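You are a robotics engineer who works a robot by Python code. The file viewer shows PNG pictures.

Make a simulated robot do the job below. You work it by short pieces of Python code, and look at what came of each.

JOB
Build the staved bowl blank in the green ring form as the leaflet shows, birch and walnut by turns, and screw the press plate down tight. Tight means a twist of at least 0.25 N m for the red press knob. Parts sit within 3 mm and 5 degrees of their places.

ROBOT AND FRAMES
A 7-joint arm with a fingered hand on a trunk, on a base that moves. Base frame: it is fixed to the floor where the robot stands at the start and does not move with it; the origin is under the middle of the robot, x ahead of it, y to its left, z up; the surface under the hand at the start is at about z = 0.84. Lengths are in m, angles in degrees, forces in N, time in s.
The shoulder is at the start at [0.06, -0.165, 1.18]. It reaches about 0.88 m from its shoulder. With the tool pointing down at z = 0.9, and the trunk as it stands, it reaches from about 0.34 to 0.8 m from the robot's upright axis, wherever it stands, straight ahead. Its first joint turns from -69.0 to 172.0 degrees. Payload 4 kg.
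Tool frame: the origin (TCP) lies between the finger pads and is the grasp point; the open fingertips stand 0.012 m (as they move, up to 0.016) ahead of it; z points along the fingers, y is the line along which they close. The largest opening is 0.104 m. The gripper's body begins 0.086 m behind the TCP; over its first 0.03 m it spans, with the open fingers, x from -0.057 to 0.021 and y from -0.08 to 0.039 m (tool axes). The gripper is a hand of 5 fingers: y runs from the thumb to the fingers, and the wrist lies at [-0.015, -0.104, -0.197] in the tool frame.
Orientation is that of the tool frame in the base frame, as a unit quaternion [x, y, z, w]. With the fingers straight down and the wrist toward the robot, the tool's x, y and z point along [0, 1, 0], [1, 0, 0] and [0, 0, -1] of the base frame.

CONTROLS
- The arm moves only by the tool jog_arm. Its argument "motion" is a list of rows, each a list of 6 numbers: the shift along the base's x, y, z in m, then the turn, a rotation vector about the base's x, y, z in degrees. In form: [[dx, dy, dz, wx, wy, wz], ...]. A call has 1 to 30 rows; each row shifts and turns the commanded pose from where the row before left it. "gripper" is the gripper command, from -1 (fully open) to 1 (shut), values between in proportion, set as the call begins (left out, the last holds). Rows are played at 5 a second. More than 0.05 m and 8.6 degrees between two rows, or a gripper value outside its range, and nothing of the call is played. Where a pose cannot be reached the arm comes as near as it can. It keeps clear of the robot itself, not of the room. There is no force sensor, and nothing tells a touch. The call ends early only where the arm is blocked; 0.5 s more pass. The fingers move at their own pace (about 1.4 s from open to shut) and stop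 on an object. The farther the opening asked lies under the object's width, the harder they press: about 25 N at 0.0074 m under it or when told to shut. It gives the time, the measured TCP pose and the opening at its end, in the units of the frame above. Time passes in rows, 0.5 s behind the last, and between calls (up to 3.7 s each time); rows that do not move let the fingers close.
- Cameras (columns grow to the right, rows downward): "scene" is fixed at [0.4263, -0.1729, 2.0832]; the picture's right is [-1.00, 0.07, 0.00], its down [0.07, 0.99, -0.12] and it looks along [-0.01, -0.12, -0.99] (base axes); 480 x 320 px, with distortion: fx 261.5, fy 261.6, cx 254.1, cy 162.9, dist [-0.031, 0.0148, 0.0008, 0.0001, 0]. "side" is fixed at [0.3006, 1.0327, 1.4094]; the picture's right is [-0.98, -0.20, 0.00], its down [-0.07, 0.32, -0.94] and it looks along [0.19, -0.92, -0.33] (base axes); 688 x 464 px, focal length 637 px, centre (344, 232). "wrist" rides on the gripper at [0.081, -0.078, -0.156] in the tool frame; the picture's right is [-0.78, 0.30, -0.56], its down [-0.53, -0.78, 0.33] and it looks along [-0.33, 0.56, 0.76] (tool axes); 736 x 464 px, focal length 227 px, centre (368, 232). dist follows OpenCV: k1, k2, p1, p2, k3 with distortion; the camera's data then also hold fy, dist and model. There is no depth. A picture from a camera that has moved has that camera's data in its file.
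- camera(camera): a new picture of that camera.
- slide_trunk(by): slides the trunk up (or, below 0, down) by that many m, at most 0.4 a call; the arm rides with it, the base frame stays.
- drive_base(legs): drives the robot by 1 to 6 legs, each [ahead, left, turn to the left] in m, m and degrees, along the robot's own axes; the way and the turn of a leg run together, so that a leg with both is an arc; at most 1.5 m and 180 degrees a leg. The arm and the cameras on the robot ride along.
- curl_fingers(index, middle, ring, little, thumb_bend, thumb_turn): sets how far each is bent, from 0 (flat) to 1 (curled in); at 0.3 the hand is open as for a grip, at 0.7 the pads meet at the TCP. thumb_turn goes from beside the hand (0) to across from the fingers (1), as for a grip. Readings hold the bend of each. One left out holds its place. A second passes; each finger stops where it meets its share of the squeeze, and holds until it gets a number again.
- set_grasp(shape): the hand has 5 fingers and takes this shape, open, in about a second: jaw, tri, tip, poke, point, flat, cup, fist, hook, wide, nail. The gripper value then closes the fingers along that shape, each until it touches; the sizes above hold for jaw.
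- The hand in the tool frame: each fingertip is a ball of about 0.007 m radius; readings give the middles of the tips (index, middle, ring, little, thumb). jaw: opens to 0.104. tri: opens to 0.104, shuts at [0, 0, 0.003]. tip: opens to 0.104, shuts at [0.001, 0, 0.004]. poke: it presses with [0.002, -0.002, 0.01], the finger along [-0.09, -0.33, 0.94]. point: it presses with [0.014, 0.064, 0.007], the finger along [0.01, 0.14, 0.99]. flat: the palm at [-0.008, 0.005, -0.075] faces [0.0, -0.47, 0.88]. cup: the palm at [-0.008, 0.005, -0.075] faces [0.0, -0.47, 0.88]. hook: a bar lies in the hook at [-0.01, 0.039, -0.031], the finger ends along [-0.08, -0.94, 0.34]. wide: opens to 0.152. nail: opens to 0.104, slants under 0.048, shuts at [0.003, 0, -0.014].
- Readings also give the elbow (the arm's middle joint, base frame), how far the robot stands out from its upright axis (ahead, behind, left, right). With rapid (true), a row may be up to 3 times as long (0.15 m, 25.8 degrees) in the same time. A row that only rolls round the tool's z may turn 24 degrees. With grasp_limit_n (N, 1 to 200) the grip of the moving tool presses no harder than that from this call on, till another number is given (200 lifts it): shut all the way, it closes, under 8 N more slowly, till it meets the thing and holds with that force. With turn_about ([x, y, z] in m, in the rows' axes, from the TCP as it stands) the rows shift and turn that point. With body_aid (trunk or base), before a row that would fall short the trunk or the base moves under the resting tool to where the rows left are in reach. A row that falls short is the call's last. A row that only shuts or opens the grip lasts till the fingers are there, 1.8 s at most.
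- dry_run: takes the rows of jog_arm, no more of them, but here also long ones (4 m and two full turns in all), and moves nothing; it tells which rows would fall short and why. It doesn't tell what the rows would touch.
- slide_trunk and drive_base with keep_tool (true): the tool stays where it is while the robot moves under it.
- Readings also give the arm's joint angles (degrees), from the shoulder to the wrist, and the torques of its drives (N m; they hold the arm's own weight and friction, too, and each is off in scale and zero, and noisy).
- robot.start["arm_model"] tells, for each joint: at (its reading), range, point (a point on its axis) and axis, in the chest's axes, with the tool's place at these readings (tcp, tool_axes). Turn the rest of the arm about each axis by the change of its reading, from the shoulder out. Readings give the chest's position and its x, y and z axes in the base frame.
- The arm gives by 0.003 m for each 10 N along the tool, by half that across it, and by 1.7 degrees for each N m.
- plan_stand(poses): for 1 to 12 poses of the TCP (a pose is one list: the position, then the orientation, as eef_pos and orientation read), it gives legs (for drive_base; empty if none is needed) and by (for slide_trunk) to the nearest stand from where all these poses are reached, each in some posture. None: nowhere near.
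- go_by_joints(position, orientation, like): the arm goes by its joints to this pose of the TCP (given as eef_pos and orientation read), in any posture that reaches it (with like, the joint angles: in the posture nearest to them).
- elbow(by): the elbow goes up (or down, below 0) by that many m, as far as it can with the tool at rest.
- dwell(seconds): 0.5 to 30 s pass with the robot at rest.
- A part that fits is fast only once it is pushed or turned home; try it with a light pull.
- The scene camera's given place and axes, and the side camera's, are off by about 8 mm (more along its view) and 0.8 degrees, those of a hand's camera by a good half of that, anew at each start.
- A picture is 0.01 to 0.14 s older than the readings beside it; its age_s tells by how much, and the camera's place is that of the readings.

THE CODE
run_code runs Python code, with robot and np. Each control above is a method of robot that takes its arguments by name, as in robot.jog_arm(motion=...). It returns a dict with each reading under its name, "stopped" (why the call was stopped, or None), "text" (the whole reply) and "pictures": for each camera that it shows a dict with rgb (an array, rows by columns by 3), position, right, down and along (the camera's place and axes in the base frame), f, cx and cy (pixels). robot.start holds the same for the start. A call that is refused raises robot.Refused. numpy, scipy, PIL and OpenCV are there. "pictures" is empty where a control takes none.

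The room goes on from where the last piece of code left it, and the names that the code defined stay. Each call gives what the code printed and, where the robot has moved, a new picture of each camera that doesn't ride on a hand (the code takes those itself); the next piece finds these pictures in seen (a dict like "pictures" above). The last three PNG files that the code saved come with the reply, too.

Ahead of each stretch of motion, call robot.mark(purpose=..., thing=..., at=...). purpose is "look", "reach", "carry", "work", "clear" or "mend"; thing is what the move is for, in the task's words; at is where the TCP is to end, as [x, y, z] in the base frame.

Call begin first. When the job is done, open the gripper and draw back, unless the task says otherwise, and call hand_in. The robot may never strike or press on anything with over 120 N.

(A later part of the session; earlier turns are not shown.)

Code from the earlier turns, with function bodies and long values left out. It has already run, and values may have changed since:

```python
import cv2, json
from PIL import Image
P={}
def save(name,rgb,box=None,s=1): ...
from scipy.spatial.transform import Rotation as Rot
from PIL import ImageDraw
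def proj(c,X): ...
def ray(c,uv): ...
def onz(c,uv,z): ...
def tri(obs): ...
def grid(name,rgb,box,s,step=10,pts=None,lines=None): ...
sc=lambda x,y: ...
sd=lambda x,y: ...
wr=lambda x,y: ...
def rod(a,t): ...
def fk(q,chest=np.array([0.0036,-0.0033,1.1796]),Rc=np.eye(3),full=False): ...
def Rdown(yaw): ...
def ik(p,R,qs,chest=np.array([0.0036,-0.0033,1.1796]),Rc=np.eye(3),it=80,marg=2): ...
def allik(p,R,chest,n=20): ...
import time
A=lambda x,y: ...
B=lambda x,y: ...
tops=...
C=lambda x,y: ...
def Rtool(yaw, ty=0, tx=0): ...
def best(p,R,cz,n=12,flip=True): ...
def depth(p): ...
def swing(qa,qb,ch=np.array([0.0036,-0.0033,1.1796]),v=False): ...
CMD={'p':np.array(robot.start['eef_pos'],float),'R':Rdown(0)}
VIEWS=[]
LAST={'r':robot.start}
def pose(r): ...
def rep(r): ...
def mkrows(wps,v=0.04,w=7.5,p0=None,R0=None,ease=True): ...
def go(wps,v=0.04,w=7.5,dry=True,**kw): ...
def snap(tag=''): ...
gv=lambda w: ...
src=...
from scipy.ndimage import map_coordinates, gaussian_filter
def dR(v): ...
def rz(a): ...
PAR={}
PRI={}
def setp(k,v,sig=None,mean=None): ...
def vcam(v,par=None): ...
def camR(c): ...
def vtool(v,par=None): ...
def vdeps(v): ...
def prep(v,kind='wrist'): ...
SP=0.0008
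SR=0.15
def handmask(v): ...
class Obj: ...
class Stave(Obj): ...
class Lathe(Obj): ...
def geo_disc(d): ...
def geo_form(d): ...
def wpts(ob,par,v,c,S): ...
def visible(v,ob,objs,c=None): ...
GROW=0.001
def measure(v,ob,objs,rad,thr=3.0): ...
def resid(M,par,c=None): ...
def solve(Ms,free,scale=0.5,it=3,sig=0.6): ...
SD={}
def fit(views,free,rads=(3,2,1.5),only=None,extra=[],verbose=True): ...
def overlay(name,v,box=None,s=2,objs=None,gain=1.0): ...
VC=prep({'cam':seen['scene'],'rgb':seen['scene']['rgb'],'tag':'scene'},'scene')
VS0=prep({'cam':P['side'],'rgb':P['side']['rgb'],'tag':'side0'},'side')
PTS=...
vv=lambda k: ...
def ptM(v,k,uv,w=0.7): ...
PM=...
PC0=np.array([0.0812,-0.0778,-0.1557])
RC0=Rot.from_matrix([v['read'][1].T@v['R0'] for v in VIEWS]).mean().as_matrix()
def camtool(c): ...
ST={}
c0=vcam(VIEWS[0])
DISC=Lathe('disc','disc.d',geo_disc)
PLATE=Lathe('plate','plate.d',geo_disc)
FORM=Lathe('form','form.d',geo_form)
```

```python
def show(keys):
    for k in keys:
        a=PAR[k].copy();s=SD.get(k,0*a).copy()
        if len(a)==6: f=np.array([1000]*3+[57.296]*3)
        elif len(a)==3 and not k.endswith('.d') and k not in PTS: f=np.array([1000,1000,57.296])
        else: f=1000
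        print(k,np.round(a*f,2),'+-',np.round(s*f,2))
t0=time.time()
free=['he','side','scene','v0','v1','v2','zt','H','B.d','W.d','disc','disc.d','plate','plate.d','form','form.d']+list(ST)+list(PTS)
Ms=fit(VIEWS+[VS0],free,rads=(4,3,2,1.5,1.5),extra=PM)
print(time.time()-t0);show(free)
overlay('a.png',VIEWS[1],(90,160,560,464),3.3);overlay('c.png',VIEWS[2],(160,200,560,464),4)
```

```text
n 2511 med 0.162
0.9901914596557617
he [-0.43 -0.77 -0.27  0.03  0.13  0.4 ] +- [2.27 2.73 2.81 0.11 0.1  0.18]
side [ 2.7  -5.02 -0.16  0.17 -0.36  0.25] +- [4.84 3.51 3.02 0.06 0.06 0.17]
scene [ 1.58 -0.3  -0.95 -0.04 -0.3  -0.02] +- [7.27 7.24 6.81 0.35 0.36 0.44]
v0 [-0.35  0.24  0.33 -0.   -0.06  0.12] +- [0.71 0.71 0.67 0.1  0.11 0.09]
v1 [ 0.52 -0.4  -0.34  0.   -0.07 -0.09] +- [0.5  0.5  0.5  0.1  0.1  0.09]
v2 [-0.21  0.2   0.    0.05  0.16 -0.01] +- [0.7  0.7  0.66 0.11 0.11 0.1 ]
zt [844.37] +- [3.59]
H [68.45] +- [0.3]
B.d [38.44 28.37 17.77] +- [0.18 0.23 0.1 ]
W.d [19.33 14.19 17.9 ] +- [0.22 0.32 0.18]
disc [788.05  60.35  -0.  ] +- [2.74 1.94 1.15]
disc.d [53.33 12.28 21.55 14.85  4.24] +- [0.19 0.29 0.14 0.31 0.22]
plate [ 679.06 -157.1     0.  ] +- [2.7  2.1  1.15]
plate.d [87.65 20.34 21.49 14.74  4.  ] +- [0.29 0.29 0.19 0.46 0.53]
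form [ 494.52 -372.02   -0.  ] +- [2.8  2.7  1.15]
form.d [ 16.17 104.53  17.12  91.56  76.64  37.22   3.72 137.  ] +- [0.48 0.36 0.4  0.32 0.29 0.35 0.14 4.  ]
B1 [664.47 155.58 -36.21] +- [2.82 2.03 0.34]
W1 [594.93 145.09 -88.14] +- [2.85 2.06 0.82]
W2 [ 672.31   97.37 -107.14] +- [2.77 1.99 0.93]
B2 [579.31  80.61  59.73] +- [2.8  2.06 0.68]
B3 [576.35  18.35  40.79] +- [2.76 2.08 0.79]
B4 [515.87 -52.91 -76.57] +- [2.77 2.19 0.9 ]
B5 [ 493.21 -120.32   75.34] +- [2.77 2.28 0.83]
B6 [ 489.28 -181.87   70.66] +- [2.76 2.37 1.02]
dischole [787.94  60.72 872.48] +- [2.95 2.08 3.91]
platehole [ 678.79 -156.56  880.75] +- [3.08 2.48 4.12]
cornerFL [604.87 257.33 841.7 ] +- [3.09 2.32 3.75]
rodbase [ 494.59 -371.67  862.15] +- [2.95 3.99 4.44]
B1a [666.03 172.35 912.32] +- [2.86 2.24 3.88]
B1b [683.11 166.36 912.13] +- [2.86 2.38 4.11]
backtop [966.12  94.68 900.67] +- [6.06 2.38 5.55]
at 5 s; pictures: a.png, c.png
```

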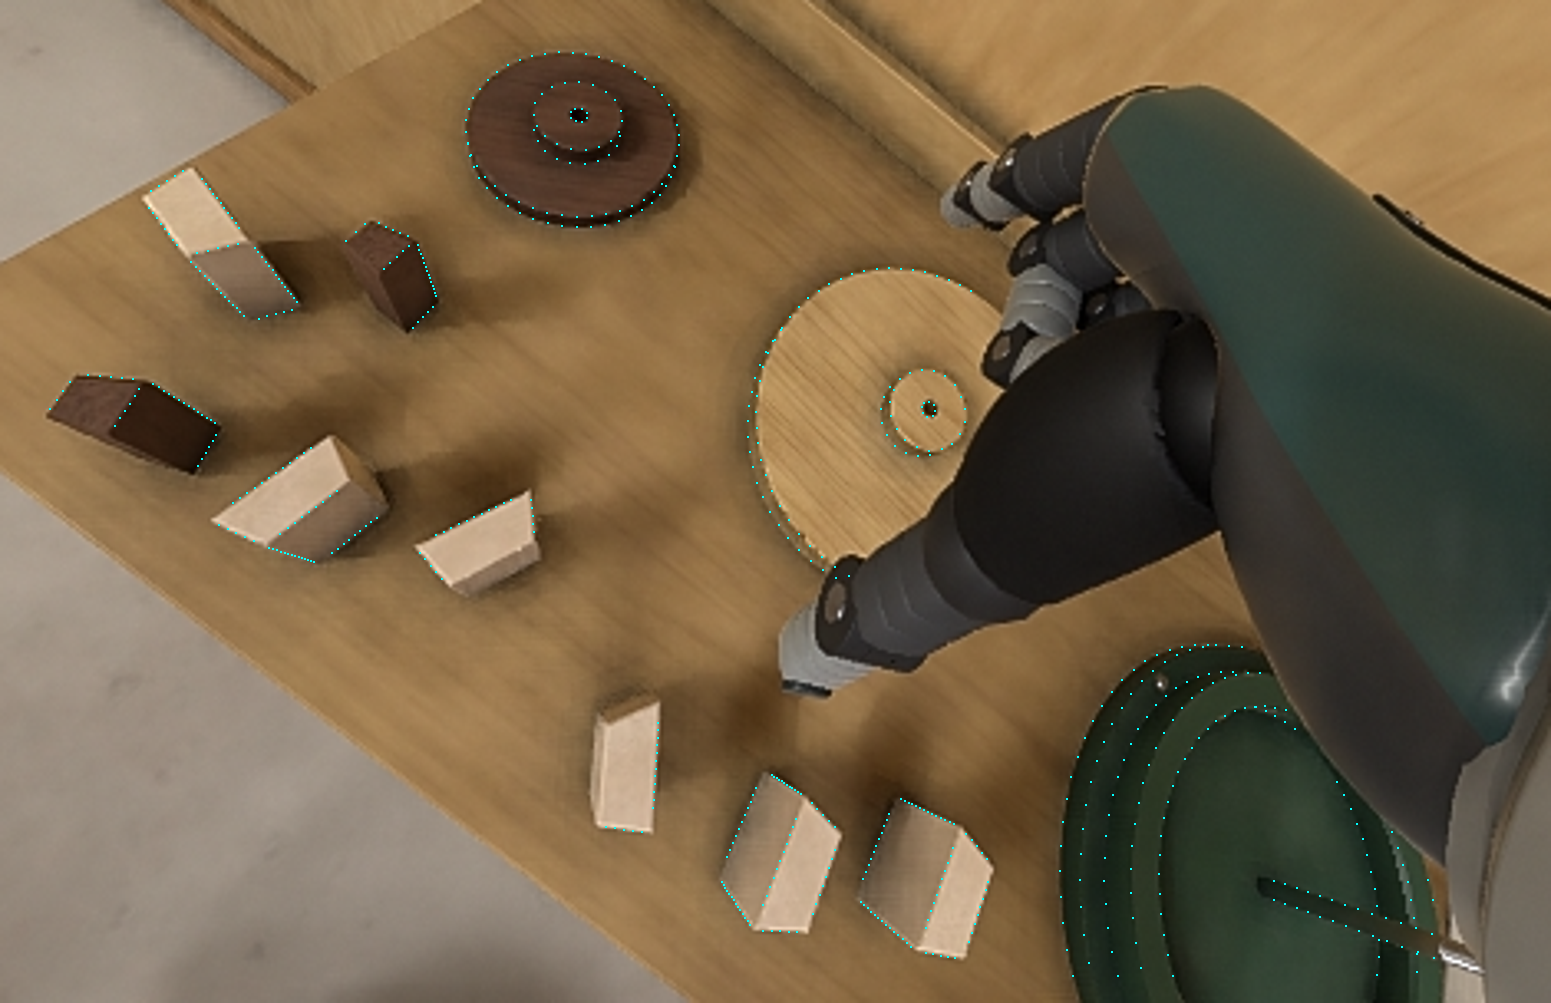

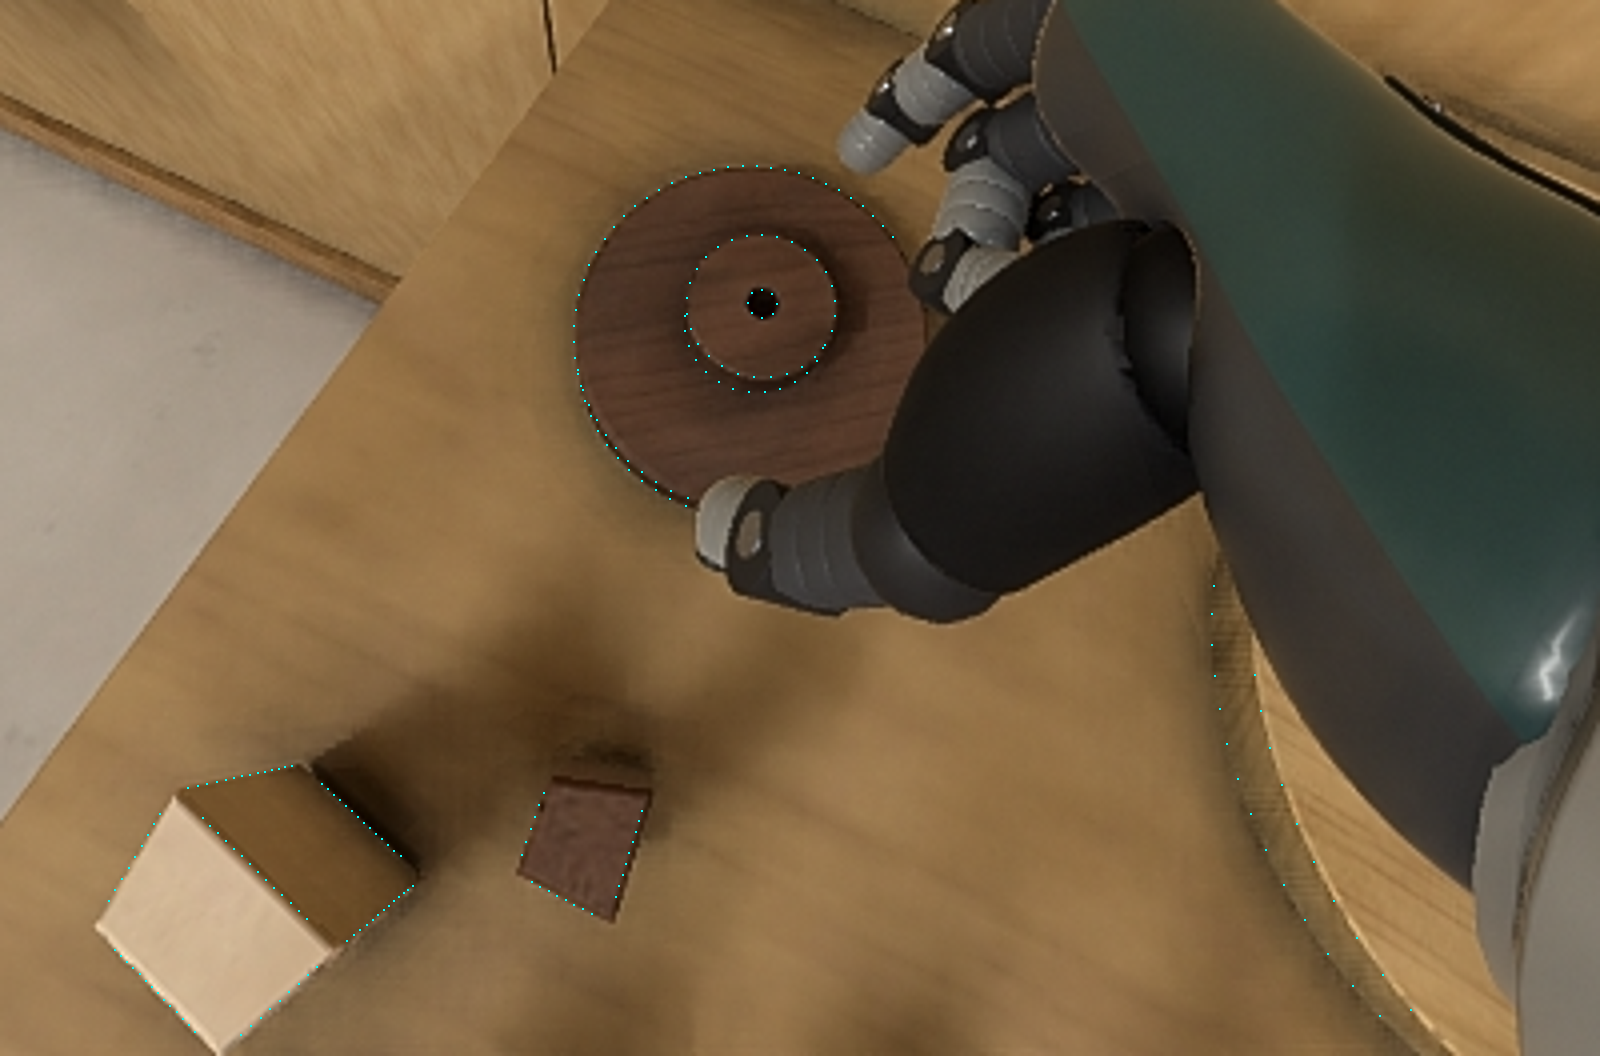

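```python
def ballpts(v,i,r=0.007,par=None,c=None,ang=None):
    par=PAR if par is None else par;c=vcam(v,par) if c is None else c
    pt,Rt=vtool(v,par);X=pt+Rt@v['tips'][i];d=X-c['position'];D=np.linalg.norm(d);d/=D
    a=c['R'][:,0]-d*(d@c['R'][:,0]);a/=np.linalg.norm(a);b=np.cross(d,a)
    ang=np.linspace(0,2*np.pi,30) if ang is None else ang
    rr=r*np.sqrt(1-(r/D)**2)
    return proj(c,X-d*r*r/D+rr*(np.outer(np.cos(ang),a)+np.outer(np.sin(ang),b)))
ims=[]
for v in VIEWS[1:3]:
    row=[]
    for i in (0,4):
        u=ballpts(v,i);cx,cy=u.mean(0).astype(int)
        row.append(np.array(grid('t.png',v['rgb'],(cx-25,cy-25,cx+25,cy+25),12,pts=u)))
    ims.append(np.hstack(row))
Image.fromarray(np.vstack(ims)).save('a.png')
import os;os.remove('t.png')
```

```text
at 5 s; pictures: a.png
```

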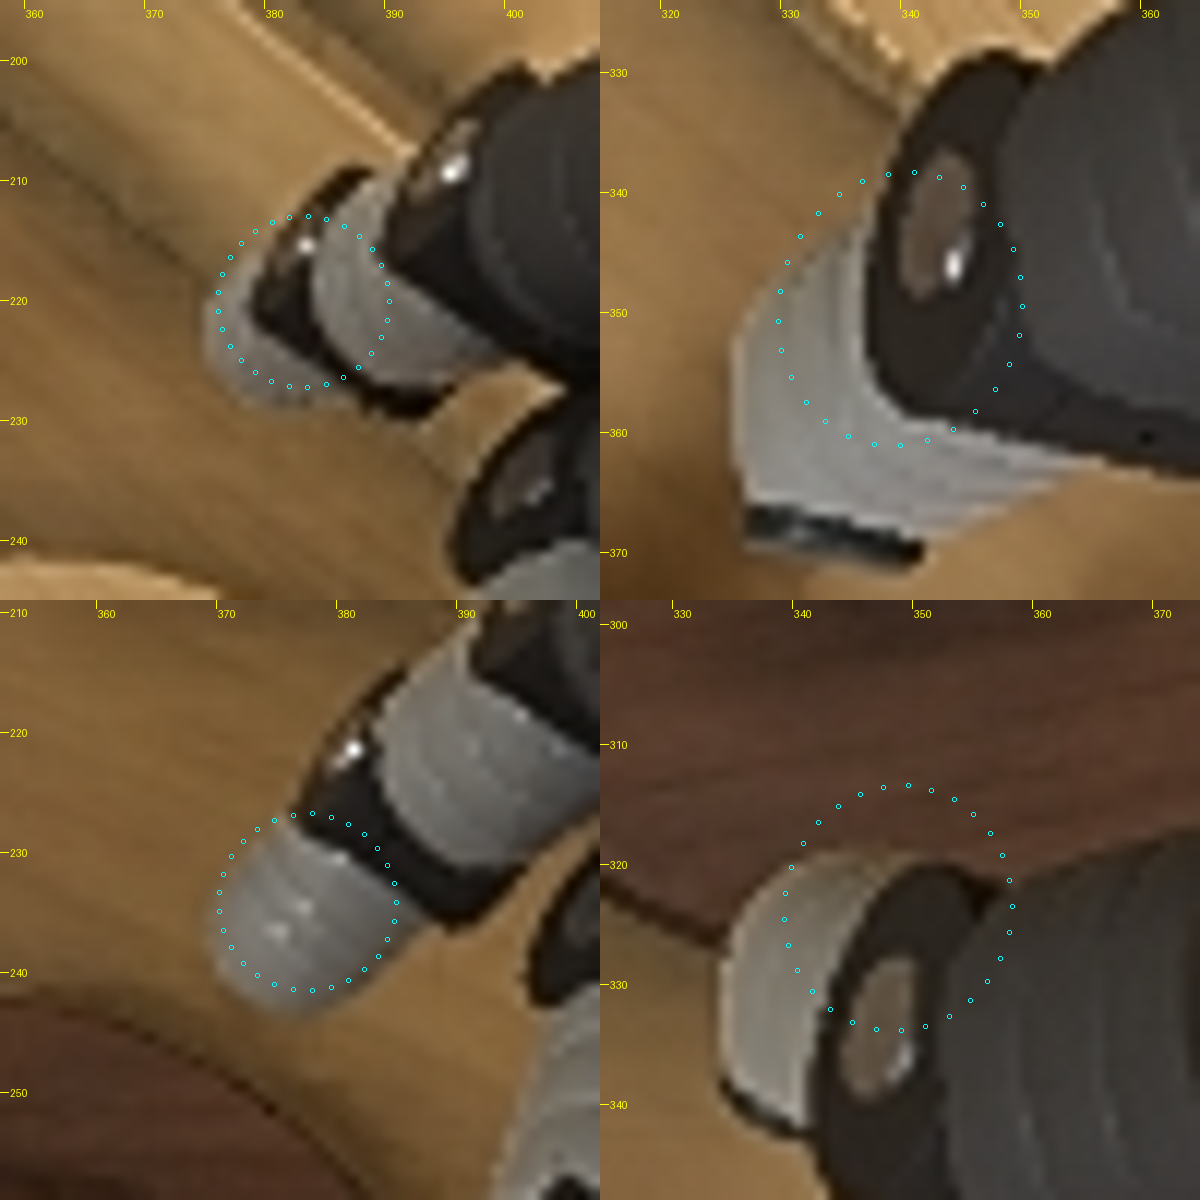

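```python
setp('tipr',[0.007,0.008],0.0004)
def ballM(v,i,a0,a1,rad=2.5,w=0.35,shift=(0,0)):
    ang=np.radians(np.linspace(a0,a1,10));k=0 if i==0 else 1
    u=ballpts(v,i,PAR['tipr'][k],ang=ang);cen=ballpts(v,i,1e-5,ang=ang)
    n=u-cen;n/=np.linalg.norm(n,axis=1)[:,None];u=u+shift
    ks=np.arange(-rad,rad+.01,0.1);q=u[:,None]+n[:,None]*ks[None,:,None]-0.5
    prof=np.stack([map_coordinates(v['img'][...,ch],[q[...,1],q[...,0]],order=1) for ch in range(3)],-1)
    g=np.linalg.norm(np.gradient(gaussian_filter(prof,(0,4,0)),axis=1),axis=2)
    m=u+n*ks[g.argmax(1)][:,None]
    return dict(v=v,deps=['tipr'],w=np.ones(len(ang))*w,m=m,fn=lambda par,c:((ballpts(v,i,par['tipr'][k],par,c,ang)-m)*n).sum(1))
BM=[ballM(VIEWS[1],0,85,200,shift=(-1.2,2)),ballM(VIEWS[2],0,45,205,shift=(-1.2,2)),ballM(VIEWS[2],4,160,265,shift=(-3.5,6.5)),ballM(VIEWS[1],4,180,225,shift=(-2,6))]
Ms0=[M for M in Ms if 'fn' not in M]
solve(Ms0+PM+BM,free+['tipr'],scale=3,it=4)
Ms=fit(VIEWS+[VS0],free+['tipr'],rads=(2,1.5,1.5),extra=PM+BM)
show(['he','v0','v1','v2','tipr','zt','disc','disc.d','form','form.d']);print([np.round(M['r'],1) for M in BM])
ims=[]
for v in VIEWS[1:3]:
    row=[]
    for i in (0,4):
        u=ballpts(v,i,PAR['tipr'][i//4]);cx,cy=u.mean(0).astype(int)
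        row.append(np.array(grid('a.png',v['rgb'],(cx-20,cy-20,cx+20,cy+20),12,pts=u)))
    ims.append(np.hstack(row))
Image.fromarray(np.vstack(ims)).save('a.png')
```

```text
n 2552 med 0.162
he [-0.71  1.99 -0.28  0.03  0.13  0.43] +- [1.18 1.44 2.04 0.1  0.1  0.16]
v0 [-0.41  0.08  0.22 -0.01 -0.05  0.11] +- [0.69 0.68 0.62 0.1  0.11 0.09]
v1 [ 0.47 -0.42 -0.38  0.01 -0.07 -0.09] +- [0.5  0.5  0.5  0.1  0.1  0.09]
v2 [-0.18  0.41  0.16  0.06  0.16 -0.01] +- [0.66 0.66 0.59 0.11 0.11 0.1 ]
tipr [7.02 8.  ] +- [0.36 0.36]
zt [844.67] +- [2.72]
disc [790.43  59.4   -0.  ] +- [1.61 0.95 1.15]
disc.d [53.27 12.28 21.53 14.84  4.24] +- [0.17 0.28 0.13 0.31 0.22]
form [ 497.   -372.43   -0.  ] +- [1.74 1.64 1.15]
form.d [ 16.12 104.45  17.11  91.49  76.6   37.2    3.72 137.  ] +- [0.48 0.32 0.4  0.29 0.27 0.34 0.14 4.  ]
[array([ 1.3,  0.2, -0.4, -0.6, -0.1, -0.2, -0.4, -0.1, -0.1, -0. ]), array([-0.2,  0.1,  0.9,  0.6,  0.2,  0.3,  0.1, -0.1,  0. ,  0.4]), array([-3.6, -2.7, -2.1, -1.1, -0.6,  0.2,  1. ,  1.9,  2.3,  3.1]), array([-0.4, -0.5, -0.5, -0.5,  0. ,  0.1,  0.4,  0.7,  0.8,  3.3])]
at 5 s; pictures: a.png
```

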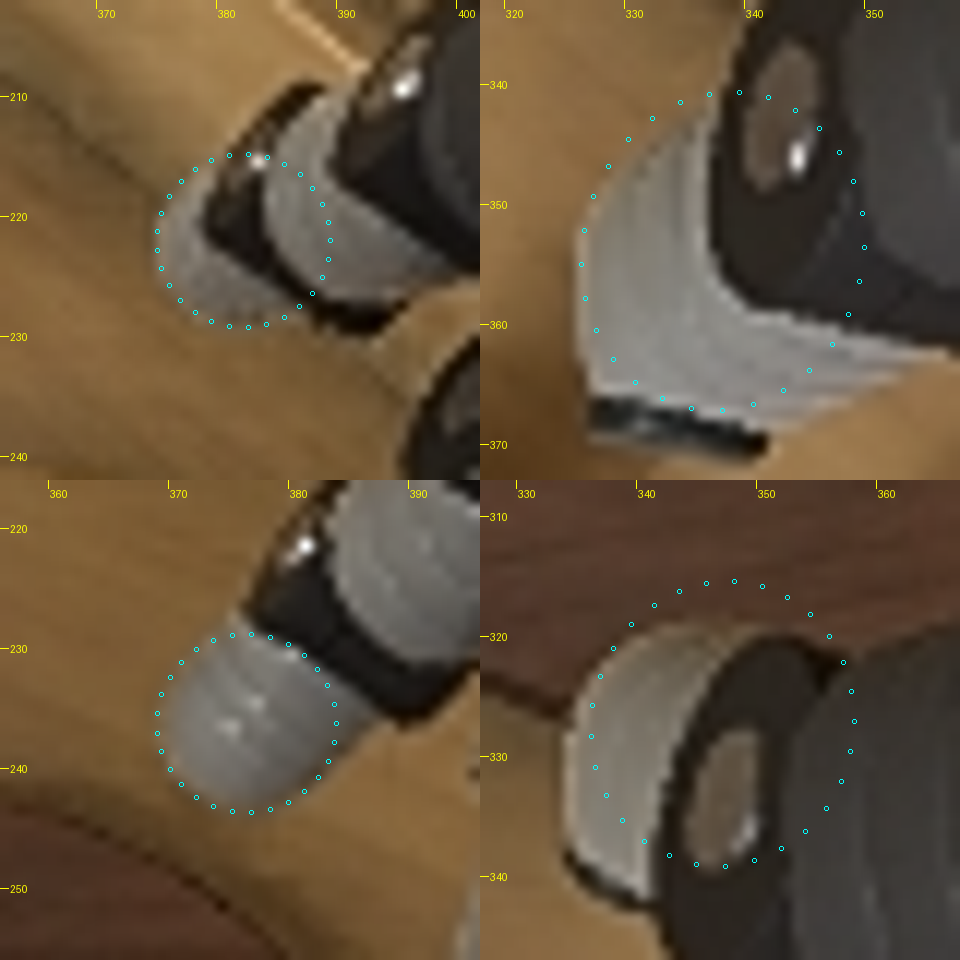

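```python
BM=[BM[0],BM[1],BM[3]]
Ms=fit(VIEWS+[VS0],free+['tipr'],rads=(1.5,1.5),extra=PM+BM);show(['he','zt','disc'])
def sync(v): CMD['p'],CMD['R']=vtool(v)
def snap(tag='',objs=None):
    c=robot.camera(camera='wrist')['pictures']['wrist'];rr=LAST['r']
    v={'cam':c,'rgb':c['rgb'],'tag':tag,'read':pose(rr),'cmd':(CMD['p'].copy(),CMD['R'].copy()),'tips':np.array(rr['fingertips']),'w':rr['gripper_width'],'q':rr['joint angles']}
    prep(v);v['tool']=camtool(c);v['objs']=list(WORLD.values()) if objs is None else objs
    VIEWS.append(v);p,R=v['tool']
    print(v['id'],tag,'cam-tool vs cmd mm',np.round((p-CMD['p'])*1000,1),'deg',np.round(np.degrees(Rot.from_matrix(R@CMD['R'].T).as_rotvec()),2),'vs read',np.round((p-v['read'][0])*1000,1))
    return v
WORLD=dict(ST);WORLD.update(disc=DISC,plate=PLATE,form=FORM)
sync(VIEWS[2])
Rg=Rtool(-20,25);PIN=np.array([0,0,0.0035])
g=np.array([*PAR['disc'][:2],PAR['zt'][0]+PAR['disc.d'][1]+0.0100])
tp=g-Rg@PIN
robot.mark(purpose='reach',thing='walnut base disc',at=tp.tolist())
r=go([(tp+[0,0,0.03],Rg,0.03),(tp,Rg,0.012)])
v=snap('atdisc');Ms=fit([v],[v['id']],rads=(3,2,1.5));show([v['id']])
pt,Rt=vtool(v);print('boss in tool',Rt.T@(g-pt),r['fingertips'])
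overlay('a.png',v,(250,180,480,400),5)
s=robot.camera(camera='side')['pictures']['side'];save('b.png',s['rgb'],(140,220,300,380),6)
```

```text
n 2542 med 0.161
he [-0.41  1.32 -0.84  0.02  0.13  0.43] +- [1.29 1.67 2.25 0.1  0.1  0.16]
zt [845.33] +- [2.93]
disc [789.84  59.6   -0.  ] +- [1.81 1.   1.15]
t 7.1 p [0.7894 0.0537 0.8711] err mm [ 0.1 -4.5  0.3] deg [-0.07 -0.24 -0.33] w 0.0678 q [70.8, 4.1, -72.1, 42.1, -139.7, 48.3, -105.3] chest 1.1795 stopped None
v3 atdisc cam-tool vs cmd mm [ 1.1 -4.2 -0.5] deg [-0.07 -0.28 -0.27] vs read [ 1.   0.3 -0.8]
n 22 med 0.192
v3 [-0.81  1.17  0.07  0.    0.02 -0.04] +- [0.22 0.33 0.77 0.15 0.15 0.14]
boss in tool [ 0.0027 -0.0013  0.0042] [[0.0, 0.0419, 0.0042], [-0.0089, -0.004, -0.0472], [-0.0253, -0.0064, -0.0552], [-0.036, -0.0074, -0.0624], [-0.0004, -0.0425, 0.0026]]
at 7 s; pictures: scene, side, a.png, b.png
```

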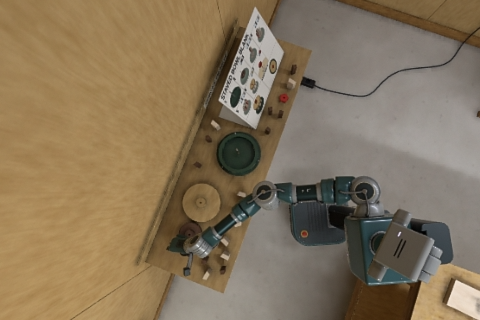

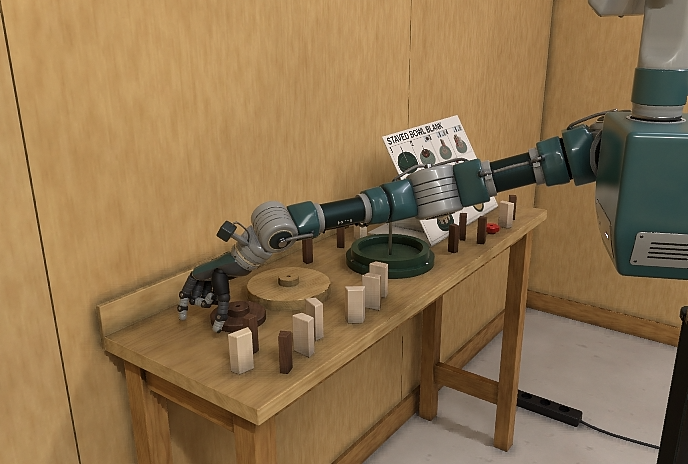

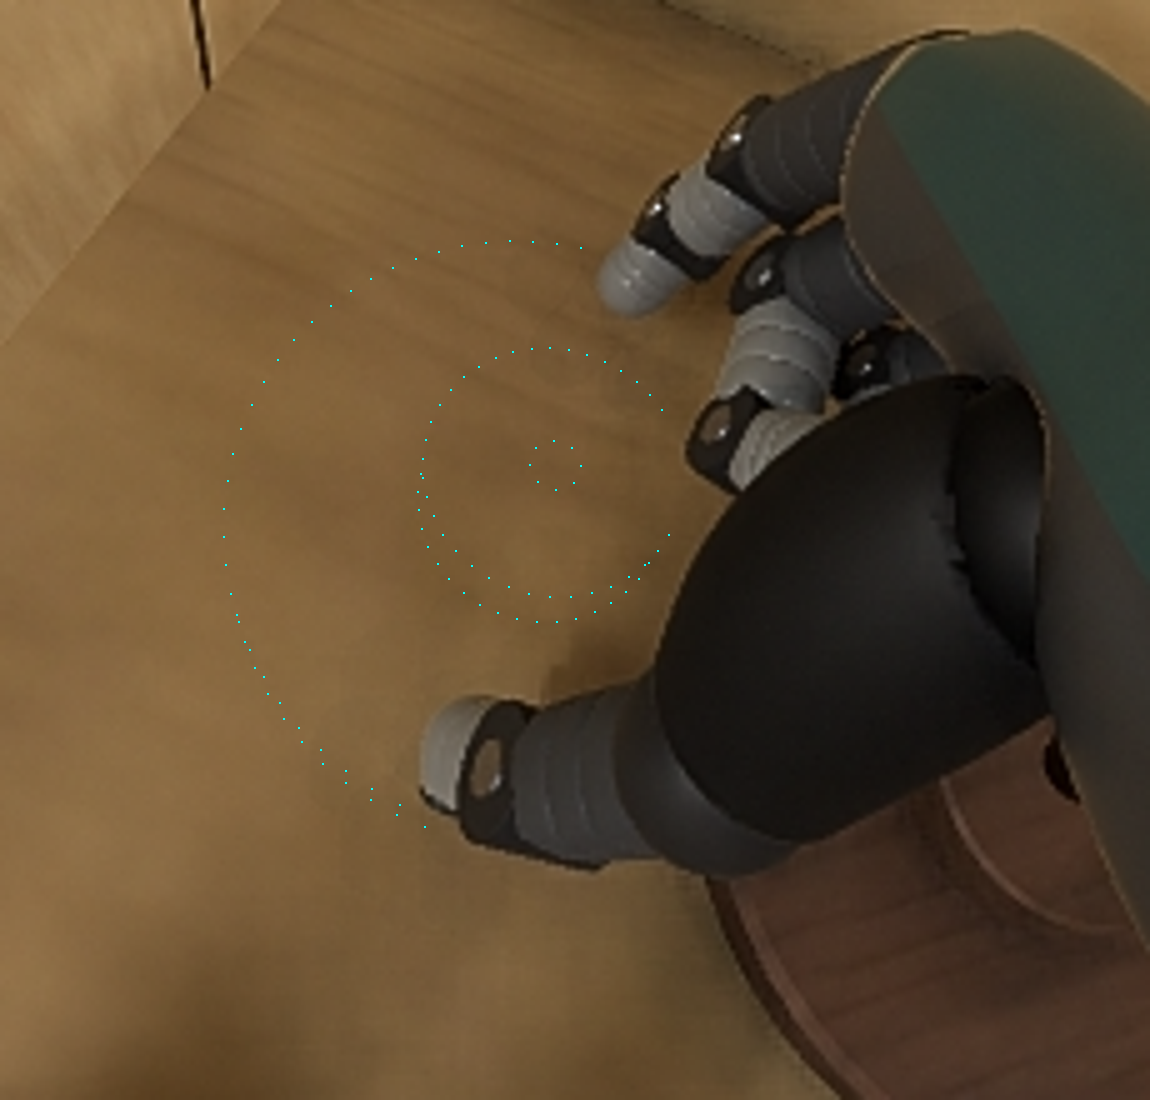

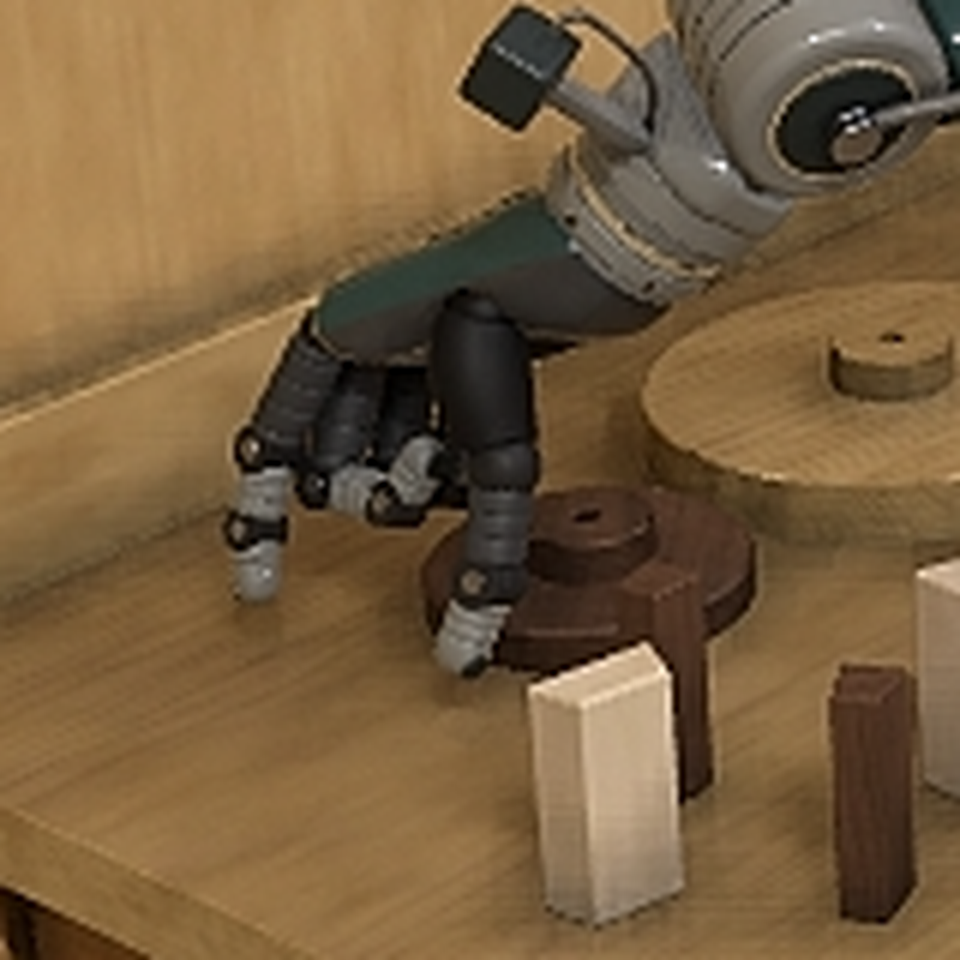

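```python
v3=VIEWS[3];PAR['v3'][:]=0
VS3=prep({'cam':s,'rgb':s['rgb'],'tag':'side3'},'side')
X=onz(vcam(VS3),(140+587/6,220+516/6),PAR['zt'][0]+0.027);print(X,onz(vcam(v3),(250+1068/5,180+772/5),PAR['zt'][0]+0.027))
setp('disc2',[*X[:2],0],0.02);DISC2=Lathe('disc2','disc.d',geo_disc);WORLD['disc']=DISC2
v3['objs']=list(WORLD.values());VS3['objs']=list(WORLD.values())
cv2.fillPoly(VS3['mask'],[np.array([(170,260),(260,200),(460,130),(600,110),(600,200),(440,232),(260,275),(232,295),(230,335),(205,335),(175,325)],np.int32)],1)
Ms=fit([v3,VS3],['disc2','v3'],rads=(4,3,2,1.5));show(['disc2','v3'])
overlay('a.png',v3,None,2);overlay('b.png',VS3,(150,190,460,390),5)
print(r['text'])
sc_=robot.camera(camera='scene')['pictures']['scene'];save('c.png',sc_['rgb'],(130,100,310,300),5)
```

```text
[ 0.7418 -0.0193  0.8723] [ 0.742  -0.0191  0.8723]
n 753 med 0.215
disc2 [741.63 -18.69  -0.  ] +- [0.23 0.33 1.15]
v3 [-0.71  1.07  0.66 -0.    0.07 -0.07] +- [0.17 0.27 0.55 0.14 0.14 0.11]
t: 7.1
eef_pos: [0.7894, 0.0537, 0.8711]
orientation: [0.801, 0.558, 0.179, -0.122]
gripper_width: 0.0678
shape: tip
bend: [0.43, 0.93, 0.95, 0.96, 0.43, 1.0]
fingertips: [[0.0, 0.0419, 0.0042], [-0.0089, -0.004, -0.0472], [-0.0253, -0.0064, -0.0552], [-0.036, -0.0074, -0.0624], [-0.0004, -0.0425, 0.0026]]
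joint angles: [70.8, 4.1, -72.1, 42.1, -139.7, 48.3, -105.3]
joint torques: [21.65, -1.25, 3.48, 1.65, -0.53, -0.63, -0.11]
elbow: [0.385, -0.1724, 1.0729]
joints allow a turn about the tool's z of: [20.0, -30.0]
trunk travel left (down, up): [-0.675, 0.235]
robot x, y, heading: [0.0015, 0.002, -0.3]
stands out: [0.843, 0.24, 0.24, 0.25]
chest position: [0.005, -0.001, 1.1795]
chest axes: [[1.0, 0.0, -0.0037], [0.0, 1.0, 0.0011], [0.0037, -0.0011, 1.0]]
at 7 s; pictures: a.png, b.png, c.png
```

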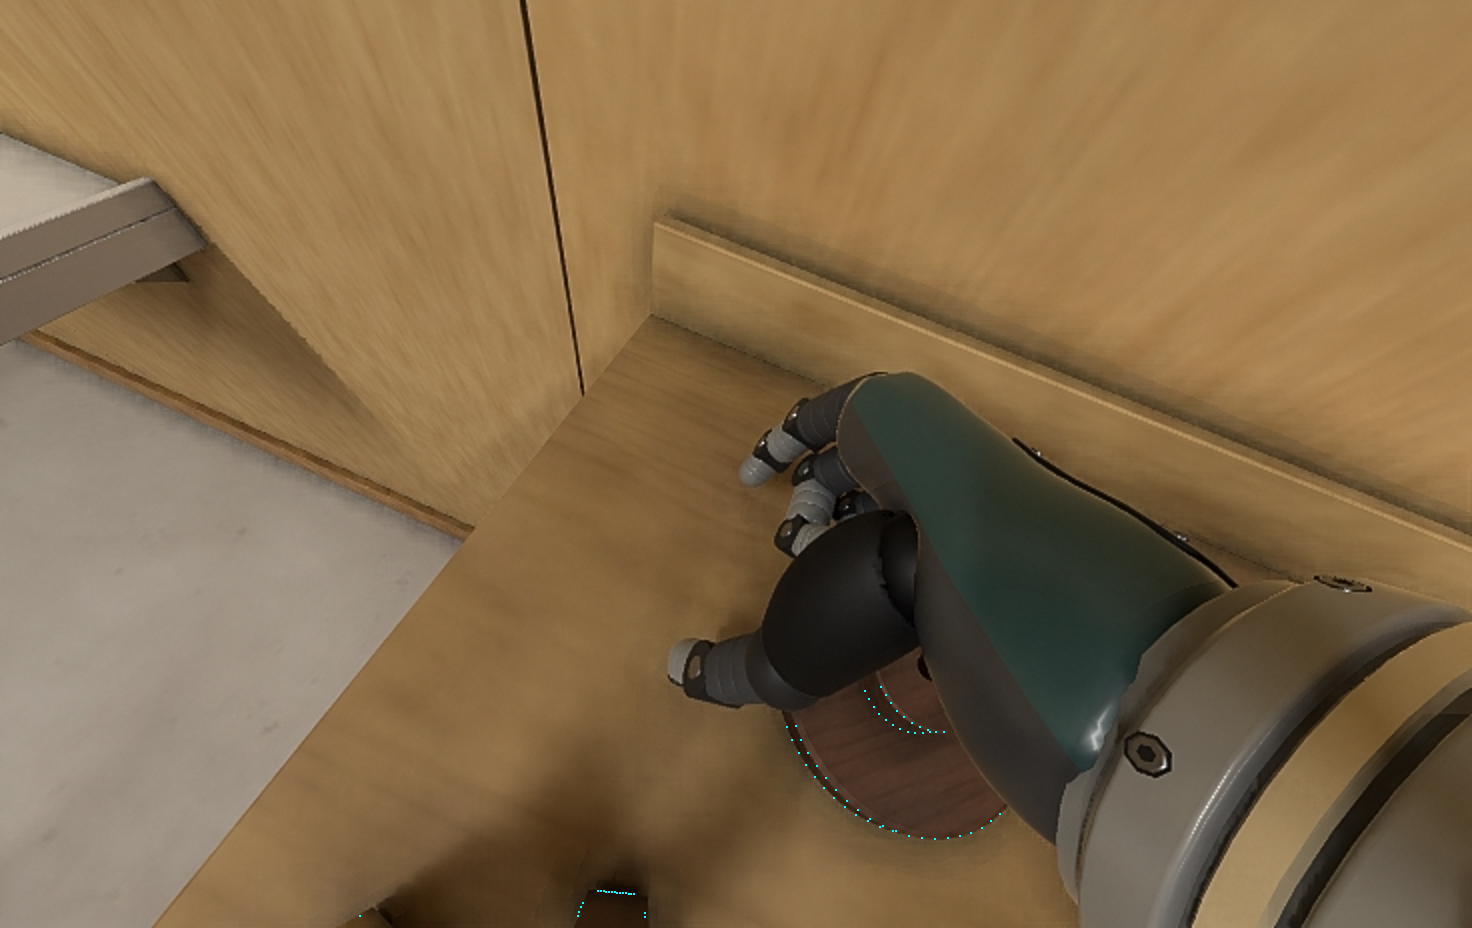

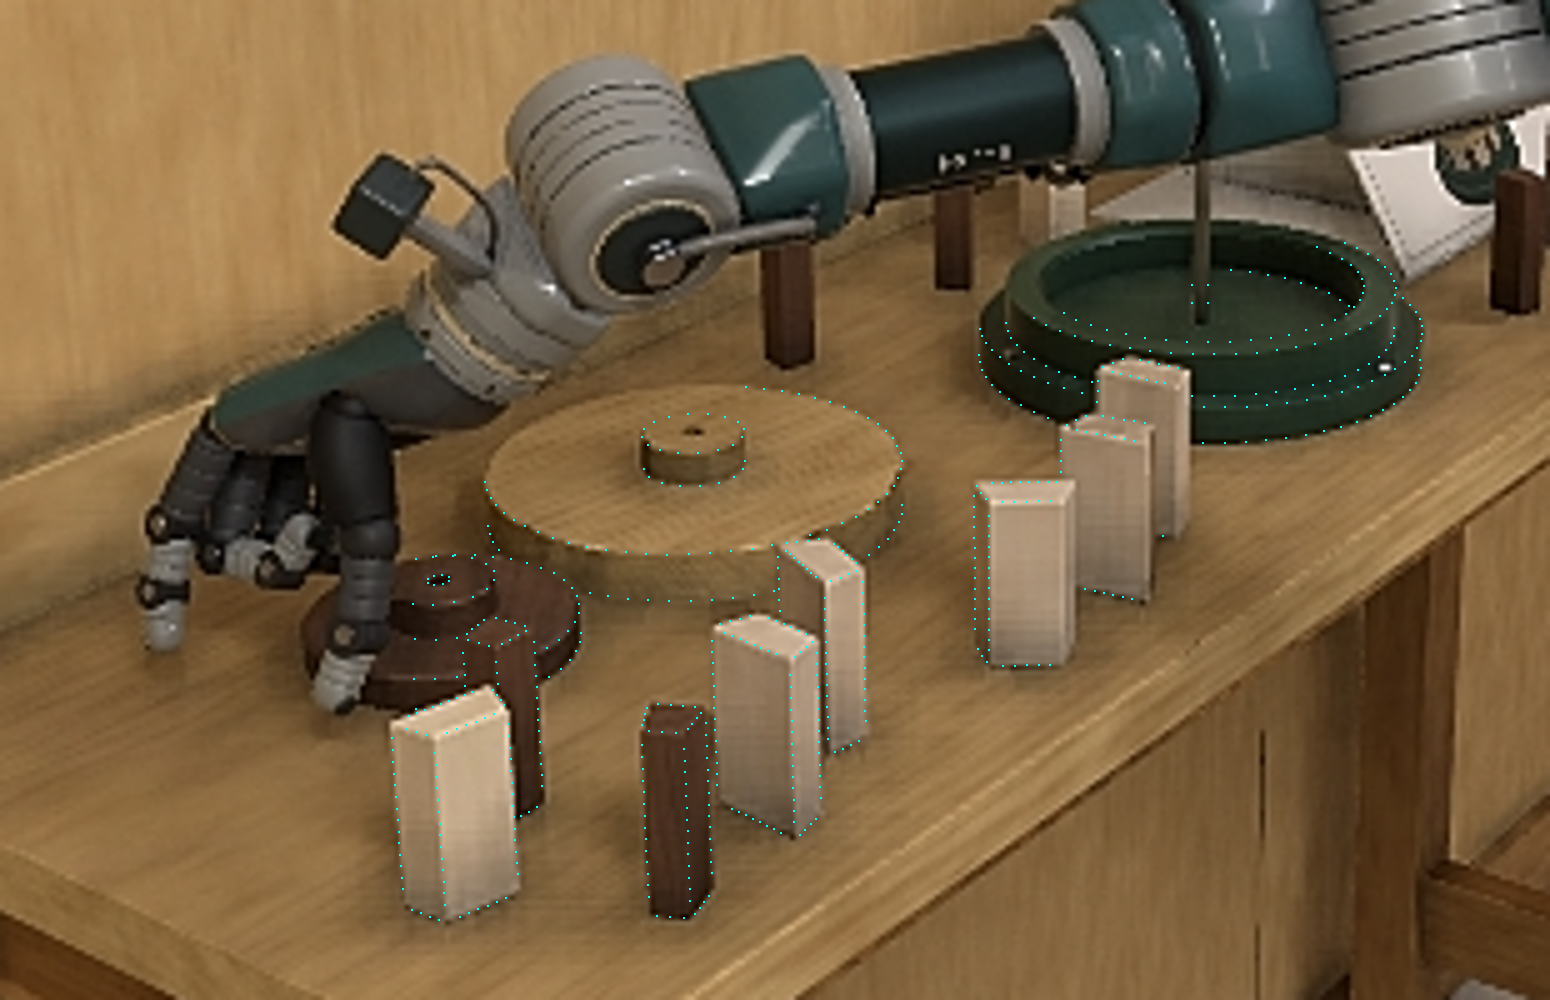

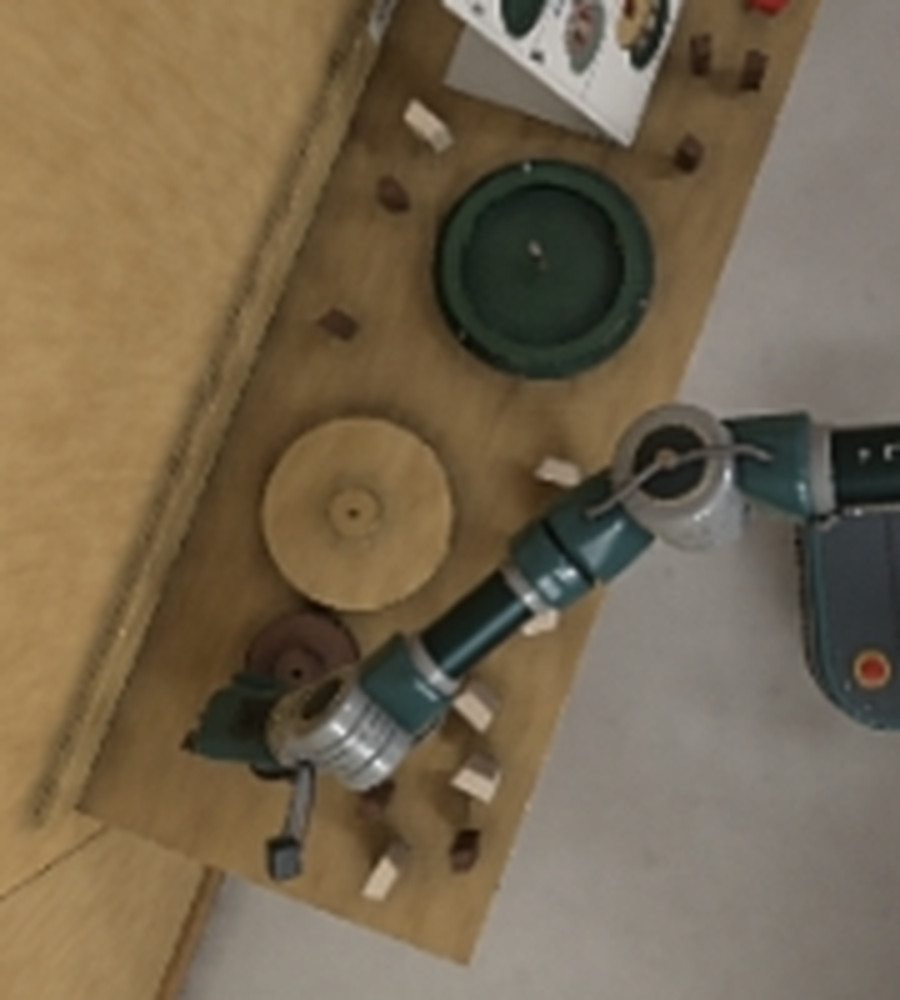

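```python
import re,ast
def drytips(row):
    t=robot.dry_run(motion=[row])['text'];return np.array(ast.literal_eval(re.search(r'base frame\): (\[\[.*\]\])',t).group(1)))
def cmdpose(n=4):
    T=np.mean([drytips([d,d,d,0,0,0])-d for d in (np.arange(n)/n*0.001).tolist()],0)
    L=np.array(LAST['r']['fingertips']);R=Rot.align_vectors(T-T.mean(0),L-L.mean(0))[0].as_matrix()
    return T.mean(0)-R@L.mean(0),R
t0=time.time();p,R=cmdpose(5);print(time.time()-t0)
p2,R2=VIEWS[2]['cmd'];s2=VIEWS[2]['tool']
print('dry',p,np.degrees(Rot.from_matrix(R@Rg.T).as_rotvec()))
print('persistent',p2+tp-vtool(VIEWS[2])[0]);print('read',v3['read'][0],'cam',v3['tool'][0],'fit',vtool(v3)[0])
for v in VIEWS:
    print(v['tag'],fk(np.array(v['q']))[0]-v['tool'][0])
```

```text
0.2881014347076416
dry [0.7888 0.055  0.8716] [ 0.1027 -0.6743 -0.6498]
persistent [0.7902 0.0534 0.8709]
read [0.7894 0.0537 0.8711] cam [0.7904 0.054  0.8703] fit [0.7897 0.0551 0.8709]
start [-0.0026  0.0041  0.004 ]
mid1 [-0.0018  0.0016  0.0004]
predisc [-0.0022  0.0009  0.0032]
atdisc [-0.003   0.0014  0.0043]
at 7 s; pictures: scene, side
```

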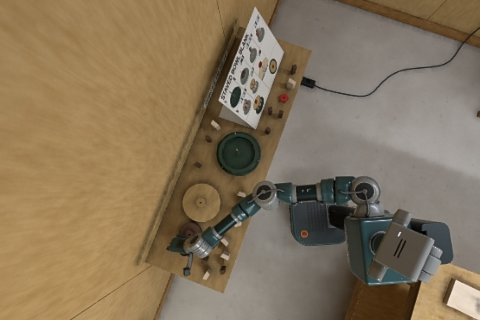

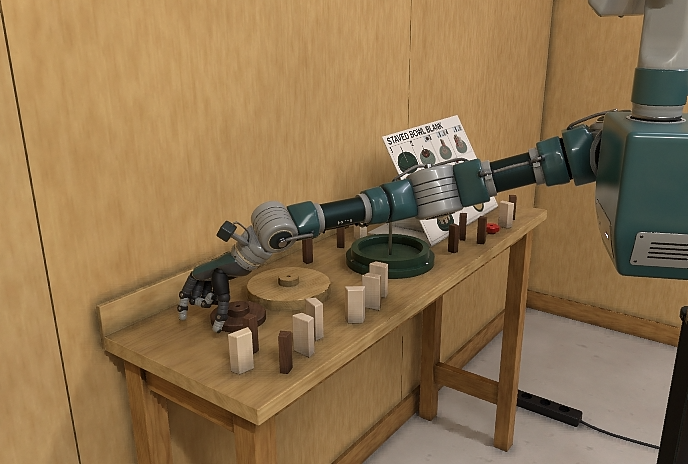

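```python
CMD['p']=p2+tp-vtool(VIEWS[2])[0];CMD['R']=Rg@vtool(VIEWS[2])[1].T@Rg
g=np.array([*PAR['disc2'][:2],PAR['zt'][0]+PAR['disc.d'][1]+0.0095]);tp=g-Rg@PIN
robot.mark(purpose='reach',thing='walnut base disc',at=tp.tolist())
r=go([(CMD['p']+[-0.003,-0.005,0.03],Rg,0.02),(tp+[0,0,0.03],Rg,0.03),(tp,Rg,0.011)])
v=snap('atdisc2');Ms=fit([v],[v['id']],rads=(3,2,1.5));show([v['id']])
pt,Rt=vtool(v);print('boss in tool',Rt.T@(g-pt),r['fingertips'])
overlay('a.png',v,(250,180,480,400),5)
s=robot.camera(camera='side')['pictures']['side'];save('b.png',s['rgb'],(170,200,330,360),6)
```

```text
t 9.0 p [ 0.7394 -0.0188  0.8699] err mm [-1.7  1.3 -0.4] deg [0.06 0.09 0.01] w 0.0678 q [66.7, 22.4, -72.8, 68.5, -141.0, 54.1, -99.0] chest 1.1797 stopped None
v4 atdisc2 cam-tool vs cmd mm [-0.5  2.1 -1.3] deg [0.08 0.14 0.09] vs read [ 1.2  0.8 -0.9]
n 194 med 0.368
v4 [-0.88 -0.07  0.39  0.28 -0.02 -0.16] +- [0.09 0.1  0.17 0.12 0.09 0.06]
boss in tool [-0.0009  0.002   0.002 ] [[0.0, 0.0419, 0.0042], [-0.0089, -0.004, -0.0472], [-0.0253, -0.0064, -0.0552], [-0.036, -0.0074, -0.0624], [-0.0004, -0.0425, 0.0026]]
at 9 s; pictures: scene, side, a.png, b.png
```

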